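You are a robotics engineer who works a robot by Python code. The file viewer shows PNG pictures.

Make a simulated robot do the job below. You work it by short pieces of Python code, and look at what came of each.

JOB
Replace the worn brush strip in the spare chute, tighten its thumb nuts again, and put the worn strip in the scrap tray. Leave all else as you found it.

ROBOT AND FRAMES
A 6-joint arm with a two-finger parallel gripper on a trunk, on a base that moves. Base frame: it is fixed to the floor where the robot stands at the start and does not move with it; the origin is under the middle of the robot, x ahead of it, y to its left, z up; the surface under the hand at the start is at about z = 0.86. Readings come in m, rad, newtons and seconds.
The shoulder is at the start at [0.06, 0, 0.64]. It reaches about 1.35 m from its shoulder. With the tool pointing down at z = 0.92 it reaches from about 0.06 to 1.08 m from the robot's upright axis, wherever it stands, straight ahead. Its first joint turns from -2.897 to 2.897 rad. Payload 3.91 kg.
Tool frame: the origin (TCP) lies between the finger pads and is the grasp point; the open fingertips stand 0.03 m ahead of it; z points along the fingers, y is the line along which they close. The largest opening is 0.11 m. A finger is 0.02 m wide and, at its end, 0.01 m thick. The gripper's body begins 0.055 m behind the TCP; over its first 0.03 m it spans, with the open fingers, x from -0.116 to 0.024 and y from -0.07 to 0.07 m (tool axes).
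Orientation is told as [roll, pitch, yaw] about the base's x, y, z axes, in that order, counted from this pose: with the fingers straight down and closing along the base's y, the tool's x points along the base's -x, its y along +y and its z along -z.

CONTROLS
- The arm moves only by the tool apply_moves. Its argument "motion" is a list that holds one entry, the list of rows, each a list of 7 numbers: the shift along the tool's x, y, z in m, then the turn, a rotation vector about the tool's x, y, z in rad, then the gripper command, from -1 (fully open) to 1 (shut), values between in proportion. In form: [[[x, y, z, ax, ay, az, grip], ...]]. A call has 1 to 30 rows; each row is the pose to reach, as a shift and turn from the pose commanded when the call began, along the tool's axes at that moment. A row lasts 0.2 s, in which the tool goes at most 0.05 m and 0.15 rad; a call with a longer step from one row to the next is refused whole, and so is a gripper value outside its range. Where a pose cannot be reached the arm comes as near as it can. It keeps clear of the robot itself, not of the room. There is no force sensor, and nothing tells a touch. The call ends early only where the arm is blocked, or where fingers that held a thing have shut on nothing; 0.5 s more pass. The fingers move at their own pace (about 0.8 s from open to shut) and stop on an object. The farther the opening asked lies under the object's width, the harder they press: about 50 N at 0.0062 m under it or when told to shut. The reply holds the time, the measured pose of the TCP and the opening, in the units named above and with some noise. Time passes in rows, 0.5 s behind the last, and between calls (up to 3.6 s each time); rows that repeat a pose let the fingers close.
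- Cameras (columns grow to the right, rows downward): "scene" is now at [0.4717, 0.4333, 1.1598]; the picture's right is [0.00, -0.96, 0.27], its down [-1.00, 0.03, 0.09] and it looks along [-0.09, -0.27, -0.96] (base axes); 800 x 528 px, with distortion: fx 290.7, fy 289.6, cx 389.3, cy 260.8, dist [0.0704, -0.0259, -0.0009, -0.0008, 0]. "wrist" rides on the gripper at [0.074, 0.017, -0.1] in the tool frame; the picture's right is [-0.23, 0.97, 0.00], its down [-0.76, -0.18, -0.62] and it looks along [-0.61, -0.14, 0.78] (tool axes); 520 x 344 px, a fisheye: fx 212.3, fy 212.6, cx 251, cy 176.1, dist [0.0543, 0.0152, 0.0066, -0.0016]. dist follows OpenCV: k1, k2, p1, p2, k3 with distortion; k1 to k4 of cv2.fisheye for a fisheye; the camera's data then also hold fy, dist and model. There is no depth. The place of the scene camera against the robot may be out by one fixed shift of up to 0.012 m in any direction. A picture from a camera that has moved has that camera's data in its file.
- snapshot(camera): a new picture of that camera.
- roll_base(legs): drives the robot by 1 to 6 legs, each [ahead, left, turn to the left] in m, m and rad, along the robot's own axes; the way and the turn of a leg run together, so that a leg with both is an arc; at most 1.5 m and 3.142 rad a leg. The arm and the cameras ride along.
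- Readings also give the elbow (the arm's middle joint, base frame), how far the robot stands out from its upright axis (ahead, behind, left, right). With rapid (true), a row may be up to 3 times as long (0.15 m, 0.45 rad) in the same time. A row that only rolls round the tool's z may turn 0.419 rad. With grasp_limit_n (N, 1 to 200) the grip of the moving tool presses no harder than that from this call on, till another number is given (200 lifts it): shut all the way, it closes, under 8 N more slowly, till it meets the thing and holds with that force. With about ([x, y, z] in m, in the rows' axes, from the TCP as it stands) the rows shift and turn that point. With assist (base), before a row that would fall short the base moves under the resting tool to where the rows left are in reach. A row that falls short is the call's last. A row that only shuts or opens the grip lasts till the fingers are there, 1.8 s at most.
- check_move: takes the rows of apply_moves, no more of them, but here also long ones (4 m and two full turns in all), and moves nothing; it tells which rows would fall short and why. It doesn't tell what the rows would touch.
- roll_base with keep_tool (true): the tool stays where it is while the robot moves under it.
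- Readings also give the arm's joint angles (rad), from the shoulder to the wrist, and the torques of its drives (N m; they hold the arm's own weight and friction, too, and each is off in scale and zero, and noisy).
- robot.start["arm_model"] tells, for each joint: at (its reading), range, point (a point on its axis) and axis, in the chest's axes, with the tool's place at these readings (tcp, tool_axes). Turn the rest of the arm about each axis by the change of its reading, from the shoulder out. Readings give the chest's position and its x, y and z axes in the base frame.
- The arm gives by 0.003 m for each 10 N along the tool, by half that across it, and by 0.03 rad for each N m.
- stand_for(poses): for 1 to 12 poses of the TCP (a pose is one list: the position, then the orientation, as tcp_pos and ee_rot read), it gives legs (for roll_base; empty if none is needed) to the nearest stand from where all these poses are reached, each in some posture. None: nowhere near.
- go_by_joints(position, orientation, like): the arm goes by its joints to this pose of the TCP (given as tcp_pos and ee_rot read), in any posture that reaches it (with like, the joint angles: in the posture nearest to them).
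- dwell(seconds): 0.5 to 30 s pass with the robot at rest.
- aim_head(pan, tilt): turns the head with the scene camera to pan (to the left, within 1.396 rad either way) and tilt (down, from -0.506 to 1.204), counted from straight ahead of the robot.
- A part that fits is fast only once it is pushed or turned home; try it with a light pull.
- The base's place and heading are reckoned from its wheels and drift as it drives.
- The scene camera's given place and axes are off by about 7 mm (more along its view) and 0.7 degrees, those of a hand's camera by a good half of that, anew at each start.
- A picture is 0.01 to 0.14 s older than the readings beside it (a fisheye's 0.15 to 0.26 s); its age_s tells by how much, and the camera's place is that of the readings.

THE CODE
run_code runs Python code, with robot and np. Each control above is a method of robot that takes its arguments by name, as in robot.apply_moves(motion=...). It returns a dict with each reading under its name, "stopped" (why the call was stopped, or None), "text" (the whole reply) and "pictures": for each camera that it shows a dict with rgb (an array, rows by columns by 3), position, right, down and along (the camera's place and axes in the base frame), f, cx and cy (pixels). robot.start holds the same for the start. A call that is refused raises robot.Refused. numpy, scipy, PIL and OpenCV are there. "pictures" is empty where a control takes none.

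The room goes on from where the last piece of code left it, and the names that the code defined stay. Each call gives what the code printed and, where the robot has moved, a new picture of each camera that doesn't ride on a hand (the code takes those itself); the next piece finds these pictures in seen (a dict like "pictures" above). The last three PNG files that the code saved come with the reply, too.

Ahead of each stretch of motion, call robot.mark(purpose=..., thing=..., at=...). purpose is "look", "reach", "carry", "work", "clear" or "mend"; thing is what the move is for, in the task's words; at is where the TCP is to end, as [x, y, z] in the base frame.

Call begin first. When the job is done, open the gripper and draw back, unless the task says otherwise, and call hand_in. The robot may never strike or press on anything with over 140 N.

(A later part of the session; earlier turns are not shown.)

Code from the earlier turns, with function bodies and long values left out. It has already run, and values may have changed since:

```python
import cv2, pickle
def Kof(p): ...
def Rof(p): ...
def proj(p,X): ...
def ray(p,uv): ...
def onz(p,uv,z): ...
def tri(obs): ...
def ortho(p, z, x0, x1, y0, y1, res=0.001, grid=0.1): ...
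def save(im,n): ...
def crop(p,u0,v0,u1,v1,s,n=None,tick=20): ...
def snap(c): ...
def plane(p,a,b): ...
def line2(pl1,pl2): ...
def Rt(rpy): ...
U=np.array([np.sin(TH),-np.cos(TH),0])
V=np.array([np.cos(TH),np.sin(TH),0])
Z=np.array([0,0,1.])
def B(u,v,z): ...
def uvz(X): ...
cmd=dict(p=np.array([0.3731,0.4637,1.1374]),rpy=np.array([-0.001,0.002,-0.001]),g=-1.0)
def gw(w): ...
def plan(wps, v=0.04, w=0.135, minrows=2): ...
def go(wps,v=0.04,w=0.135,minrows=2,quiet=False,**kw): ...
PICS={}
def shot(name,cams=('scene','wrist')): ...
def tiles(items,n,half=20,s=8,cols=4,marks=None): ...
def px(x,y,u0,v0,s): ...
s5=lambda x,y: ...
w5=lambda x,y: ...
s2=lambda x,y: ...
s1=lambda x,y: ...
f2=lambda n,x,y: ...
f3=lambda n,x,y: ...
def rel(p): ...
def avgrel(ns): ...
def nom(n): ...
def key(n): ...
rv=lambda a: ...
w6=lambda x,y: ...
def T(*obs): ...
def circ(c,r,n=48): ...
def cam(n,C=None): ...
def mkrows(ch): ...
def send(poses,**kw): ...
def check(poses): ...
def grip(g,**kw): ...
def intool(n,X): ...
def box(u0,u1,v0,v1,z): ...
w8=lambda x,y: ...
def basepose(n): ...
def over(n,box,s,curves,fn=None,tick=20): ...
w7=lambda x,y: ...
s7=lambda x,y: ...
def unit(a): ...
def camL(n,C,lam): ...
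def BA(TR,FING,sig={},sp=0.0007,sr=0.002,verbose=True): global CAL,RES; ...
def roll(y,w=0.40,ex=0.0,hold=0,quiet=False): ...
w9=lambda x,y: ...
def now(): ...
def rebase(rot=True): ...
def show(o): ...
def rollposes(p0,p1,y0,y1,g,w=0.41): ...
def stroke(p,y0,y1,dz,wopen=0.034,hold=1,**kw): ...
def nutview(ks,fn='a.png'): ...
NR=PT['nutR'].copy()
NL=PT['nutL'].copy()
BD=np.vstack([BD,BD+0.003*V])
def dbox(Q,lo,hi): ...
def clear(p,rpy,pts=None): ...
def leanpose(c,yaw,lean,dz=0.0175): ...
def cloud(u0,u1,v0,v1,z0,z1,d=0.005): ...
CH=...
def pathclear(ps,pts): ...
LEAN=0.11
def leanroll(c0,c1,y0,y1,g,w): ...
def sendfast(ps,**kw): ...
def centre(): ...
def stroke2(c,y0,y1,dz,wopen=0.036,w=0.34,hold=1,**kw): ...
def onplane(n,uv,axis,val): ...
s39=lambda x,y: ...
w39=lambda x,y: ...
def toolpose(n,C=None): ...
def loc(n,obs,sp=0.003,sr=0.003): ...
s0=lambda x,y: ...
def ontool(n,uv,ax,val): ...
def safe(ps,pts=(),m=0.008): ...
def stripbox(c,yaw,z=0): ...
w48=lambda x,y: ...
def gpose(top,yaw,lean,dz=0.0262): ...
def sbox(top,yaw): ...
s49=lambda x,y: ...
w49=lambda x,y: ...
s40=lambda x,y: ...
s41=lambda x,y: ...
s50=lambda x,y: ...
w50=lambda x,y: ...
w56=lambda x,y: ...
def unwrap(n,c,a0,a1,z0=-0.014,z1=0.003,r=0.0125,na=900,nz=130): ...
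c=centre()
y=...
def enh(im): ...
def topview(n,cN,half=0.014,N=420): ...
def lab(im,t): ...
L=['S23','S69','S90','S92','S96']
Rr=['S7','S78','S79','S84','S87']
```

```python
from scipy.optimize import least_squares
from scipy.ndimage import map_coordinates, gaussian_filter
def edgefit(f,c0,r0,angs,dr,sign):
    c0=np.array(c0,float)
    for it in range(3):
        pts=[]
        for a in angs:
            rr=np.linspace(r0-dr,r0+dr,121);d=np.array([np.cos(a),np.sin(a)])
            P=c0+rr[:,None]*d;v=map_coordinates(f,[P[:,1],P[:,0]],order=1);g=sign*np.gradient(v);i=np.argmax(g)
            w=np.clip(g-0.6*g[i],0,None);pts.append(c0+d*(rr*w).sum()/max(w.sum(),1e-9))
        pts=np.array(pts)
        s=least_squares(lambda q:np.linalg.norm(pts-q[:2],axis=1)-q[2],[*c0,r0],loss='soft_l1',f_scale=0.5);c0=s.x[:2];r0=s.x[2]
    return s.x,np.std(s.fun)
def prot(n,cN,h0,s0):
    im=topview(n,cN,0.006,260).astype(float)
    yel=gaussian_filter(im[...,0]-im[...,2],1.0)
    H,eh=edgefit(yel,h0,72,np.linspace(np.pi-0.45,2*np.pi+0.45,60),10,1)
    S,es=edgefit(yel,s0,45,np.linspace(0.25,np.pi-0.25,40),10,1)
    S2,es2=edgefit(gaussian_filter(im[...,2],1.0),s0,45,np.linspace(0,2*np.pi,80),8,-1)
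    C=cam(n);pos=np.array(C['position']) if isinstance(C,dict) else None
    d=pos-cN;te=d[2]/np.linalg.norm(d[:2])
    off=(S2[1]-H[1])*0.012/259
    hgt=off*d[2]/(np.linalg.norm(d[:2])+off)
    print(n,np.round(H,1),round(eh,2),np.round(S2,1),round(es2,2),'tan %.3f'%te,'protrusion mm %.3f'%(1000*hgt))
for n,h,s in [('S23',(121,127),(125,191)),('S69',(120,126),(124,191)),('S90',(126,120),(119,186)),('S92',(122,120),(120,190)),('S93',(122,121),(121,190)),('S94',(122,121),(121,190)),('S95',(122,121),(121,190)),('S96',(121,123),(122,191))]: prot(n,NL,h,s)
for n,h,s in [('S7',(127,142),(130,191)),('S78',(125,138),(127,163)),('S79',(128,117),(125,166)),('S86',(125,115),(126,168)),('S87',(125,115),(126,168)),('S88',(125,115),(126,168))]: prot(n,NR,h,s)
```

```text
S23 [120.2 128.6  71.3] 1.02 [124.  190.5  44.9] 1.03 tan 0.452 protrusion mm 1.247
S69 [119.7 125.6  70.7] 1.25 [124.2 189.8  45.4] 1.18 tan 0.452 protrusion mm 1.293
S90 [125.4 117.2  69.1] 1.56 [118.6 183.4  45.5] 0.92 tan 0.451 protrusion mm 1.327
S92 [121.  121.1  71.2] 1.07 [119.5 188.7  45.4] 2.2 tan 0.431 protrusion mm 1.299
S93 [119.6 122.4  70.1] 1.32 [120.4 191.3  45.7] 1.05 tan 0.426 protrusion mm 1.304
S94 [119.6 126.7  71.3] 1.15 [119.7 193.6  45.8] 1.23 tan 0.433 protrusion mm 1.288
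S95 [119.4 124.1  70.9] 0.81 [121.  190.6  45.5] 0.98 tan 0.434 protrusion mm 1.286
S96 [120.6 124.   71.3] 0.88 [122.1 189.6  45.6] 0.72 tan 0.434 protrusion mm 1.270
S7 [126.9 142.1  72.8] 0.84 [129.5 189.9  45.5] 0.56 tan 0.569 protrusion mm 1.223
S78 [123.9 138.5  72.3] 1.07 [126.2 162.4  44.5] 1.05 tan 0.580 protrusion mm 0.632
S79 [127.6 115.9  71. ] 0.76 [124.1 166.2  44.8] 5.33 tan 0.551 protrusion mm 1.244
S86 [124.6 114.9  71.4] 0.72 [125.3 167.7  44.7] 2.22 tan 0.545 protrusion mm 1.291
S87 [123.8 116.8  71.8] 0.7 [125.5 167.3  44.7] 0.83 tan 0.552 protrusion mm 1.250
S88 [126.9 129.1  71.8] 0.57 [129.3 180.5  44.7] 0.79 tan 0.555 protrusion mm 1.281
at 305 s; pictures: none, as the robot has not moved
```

```python
END=B(0.48,0.53,1.11)
robot.mark(purpose='clear',thing='left thumb nut',at=list(map(float,END)))
g0=cmd['g'];cmd['g']=gw(0.04)
ps=plan([(cmd['p']+0.032*Z,None,gw(0.045)),(END,-2.3,-1.0)],v=0.035)
cmd['g']=g0
print(pathclear(ps,BD),pathclear(ps[2:],CH))
assert min(pathclear(ps,BD).values())>0.004
grip(gw(0.04))
o=send(ps);show(o);shot('97')
save(cv2.resize(PICS['W97']['rgb'],None,fx=2,fy=2,interpolation=cv2.INTER_CUBIC),'a.png')
```

```text
{'rail': 0.029, 'body': 0.0373, 'head': 0.0543, 'cam': 0.0633, 'wrist': 0.0554} {'rail': 0.0995, 'body': 0.1295, 'head': 0.062, 'cam': 0.139, 'wrist': 0.1946}
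t 305.2 uvz [0.413  0.5557 0.9829] rot [ 0.     0.109 -2.295] err_mm [-0.1 -0.5 -0.5] dyaw 0.005 w 0.0394 tq [-1.88, -19.65, 1.76, -15.44, -0.37, -0.36, -0.05]
t 307.1 uvz [0.4801 0.5294 1.1096] rot [-0.002  0.005 -2.296] err_mm [ 0.1 -0.6 -0.4] dyaw 0.004 w 0.1101 tq [-0.78, -22.4, 1.37, -15.29, -0.46, -0.23, -0.08]
at 307 s; pictures: scene, a.png
```

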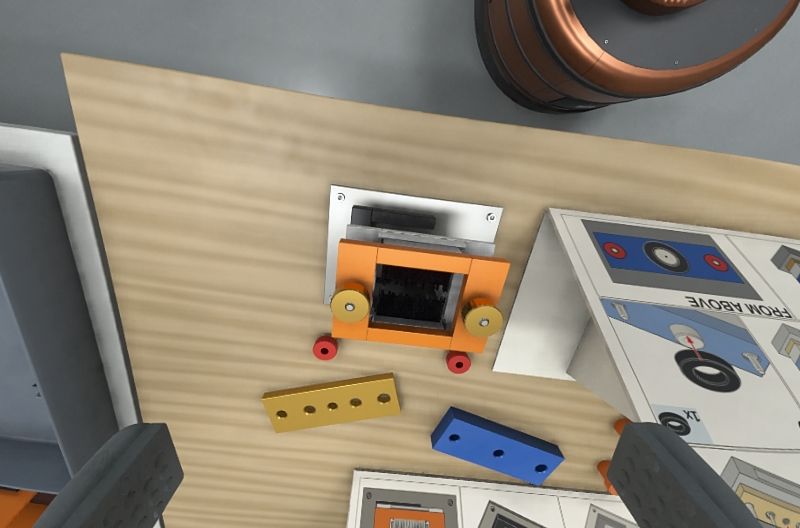

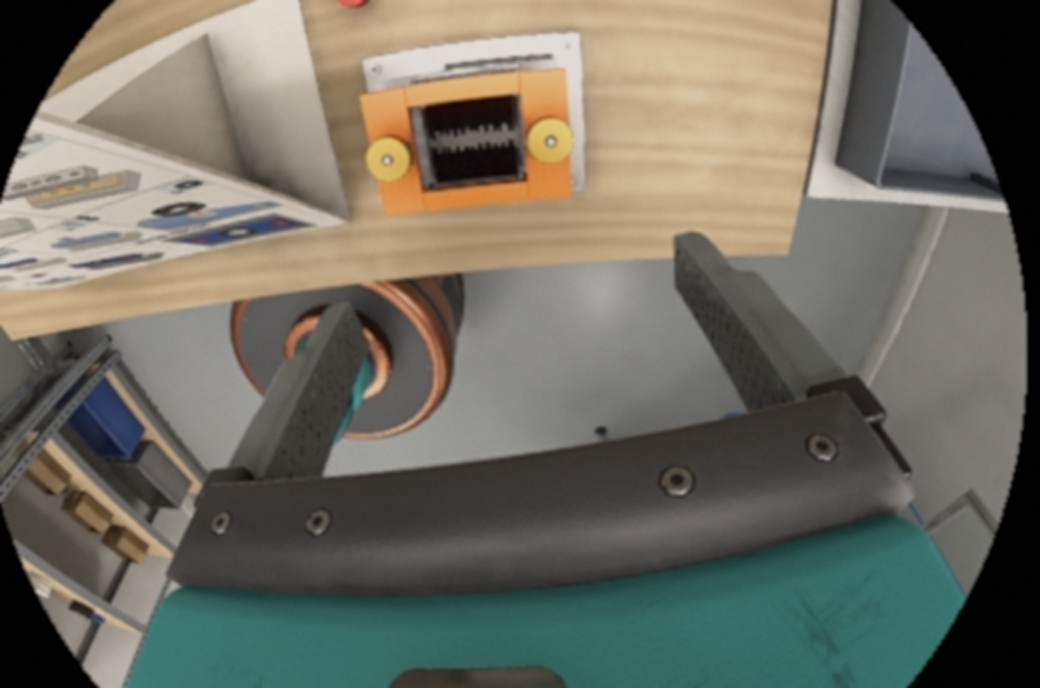

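```python
print([ (n,np.round(uvz(p['tcp']),2).tolist(),round(float(p['rpy'][2]),2)) for n,p in PICS.items() if n[0]=='S' and 'tcp' in p][:8])
def ortho(n,z=0.865,u0=0.25,u1=0.8,v0=0.42,v1=0.95,s=1100):
    u=np.arange(u0,u1,1/s);v=np.arange(v1,v0,-1/s);A,Bb=np.meshgrid(u,v)
    P=A.reshape(-1,1)*U+Bb.reshape(-1,1)*V+z*Z
    uv=proj(cam(n),P).astype(np.float32).reshape(len(v),len(u),2)
    return lab(cv2.remap(PICS[n]['rgb'],uv[...,0],uv[...,1],cv2.INTER_LINEAR),n)
ns=[n for n in ('S2','S3','S4','S5') if n in PICS][-3:]+['S97']
save(np.vstack([np.hstack([ortho(n) for n in ns[:2]]),np.hstack([ortho(n) for n in ns[2:]])]),'a.png')
ws=[n for n in ('W4','W5','W6','W97') if n in PICS]
save(np.vstack([np.hstack([PICS[n]['rgb'] for n in ws[:2]]),np.hstack([PICS[n]['rgb'] for n in ws[-2:]])]),'b.png')
save(crop(PICS['S97'],300,170,530,380,4),'c.png')
```

```text
[('S0', [-0.11, 0.59, 1.14], -0.0), ('S1', [-0.11, 0.59, 1.14], -0.0), ('S2', [-0.04, 0.59, 1.28], -0.0), ('S3', [-0.04, 0.59, 1.28], -0.0), ('S4', [0.16, 0.59, 1.24], -1.57), ('S5', [0.47, 0.56, 1.19], -2.4), ('S6', [0.5, 0.56, 1.01], -2.45), ('S7', [0.5, 0.56, 0.98], -2.6)]
at 307 s; pictures: a.png, b.png, c.png
```

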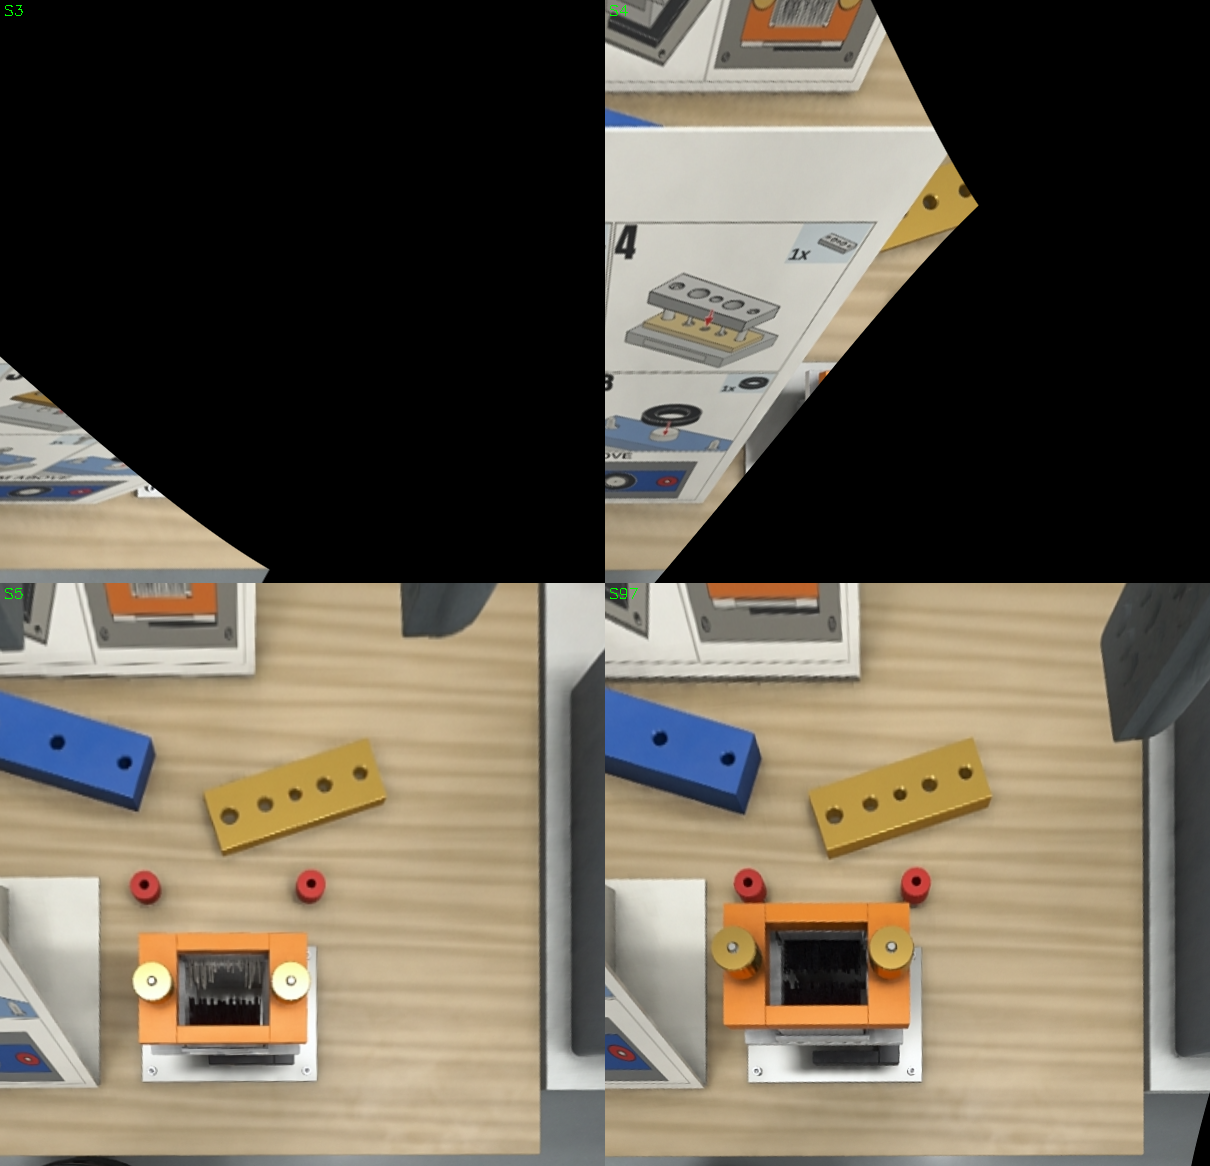

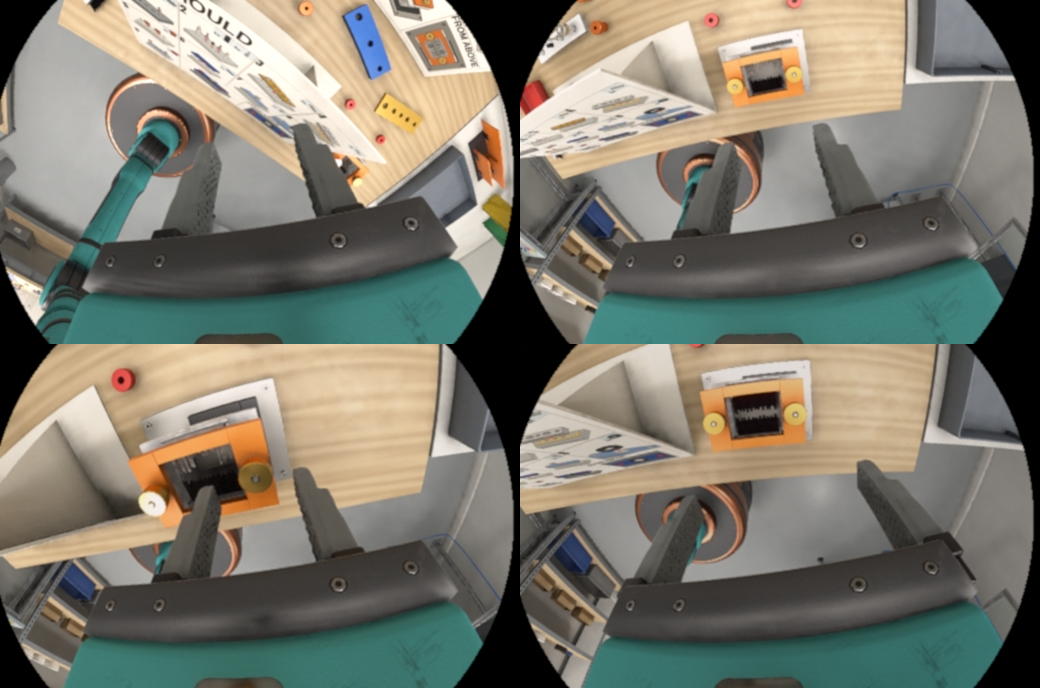

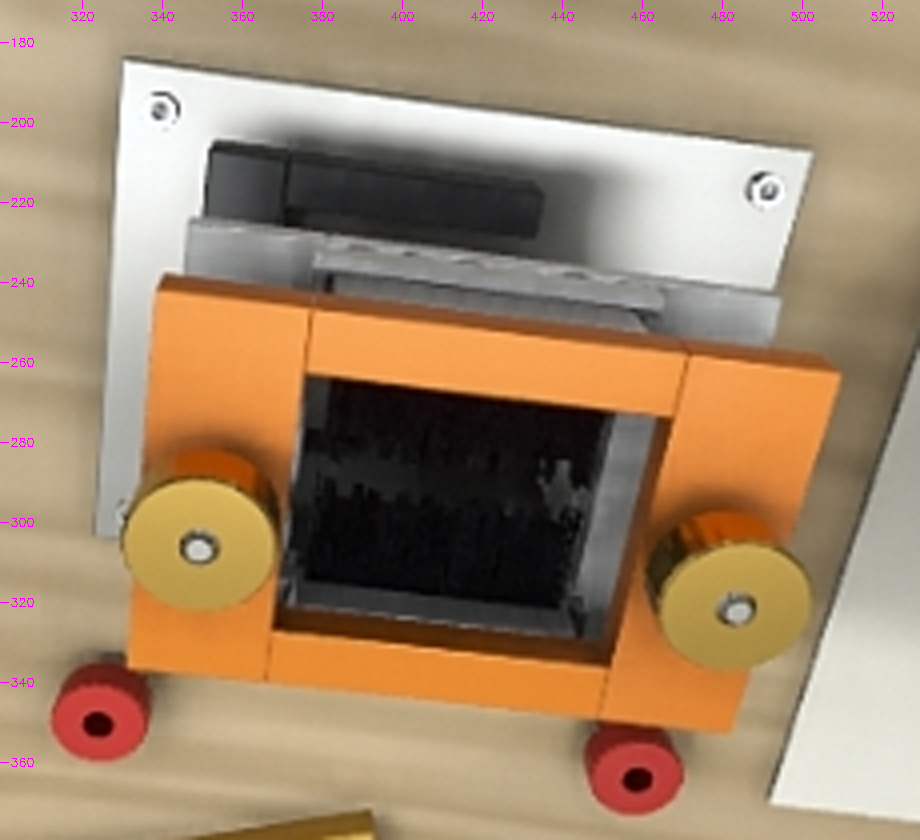

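```python
C=cam('W97')
s=least_squares(lambda q:proj(C,np.array([[q[0],q[1],0.02]]))[0]-np.array([300.5,215.5]),[0.2,-0.7]);X=np.array([*s.x,0.02]);print(X,s.fun)
ims=[]
for n,p in PICS.items():
    if 'tcp' not in p: continue
    try:
        Cn=cam(n);d=X-np.array(Cn['position'])
        if d@np.array(Cn['along'])/np.linalg.norm(d)<0.45: continue
        u,v=proj(Cn,X[None])[0]
    except Exception as e: continue
    H,W=p['rgb'].shape[:2]
    if 40<u<W-40 and 40<v<(215 if n[0]=='W' else H-40):
        ims.append(lab(cv2.resize(p['rgb'][int(v)-40:int(v)+40,int(u)-40:int(u)+40],(240,240),interpolation=cv2.INTER_CUBIC),n))
print(len(ims));ims=ims[:20]
while len(ims)%5: ims.append(np.zeros((240,240,3),np.uint8))
save(np.vstack([np.hstack(ims[i:i+5]) for i in range(0,len(ims),5)]),'a.png')
```

```text
[-0.0974 -1.1039  0.02  ] [0. 0.]
75
at 307 s; pictures: a.png
```

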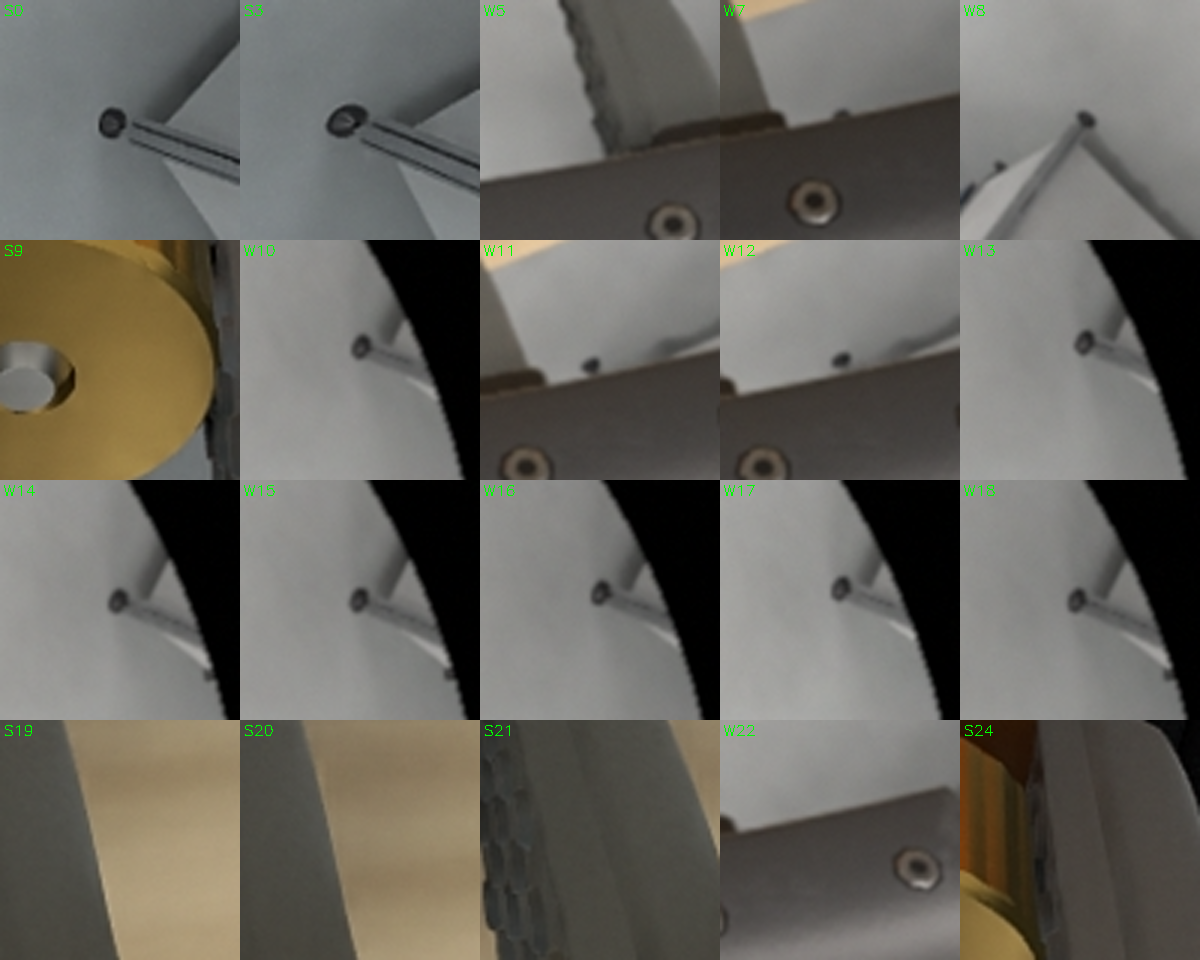

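Request:
hand_in()

```text
Handed in.
```

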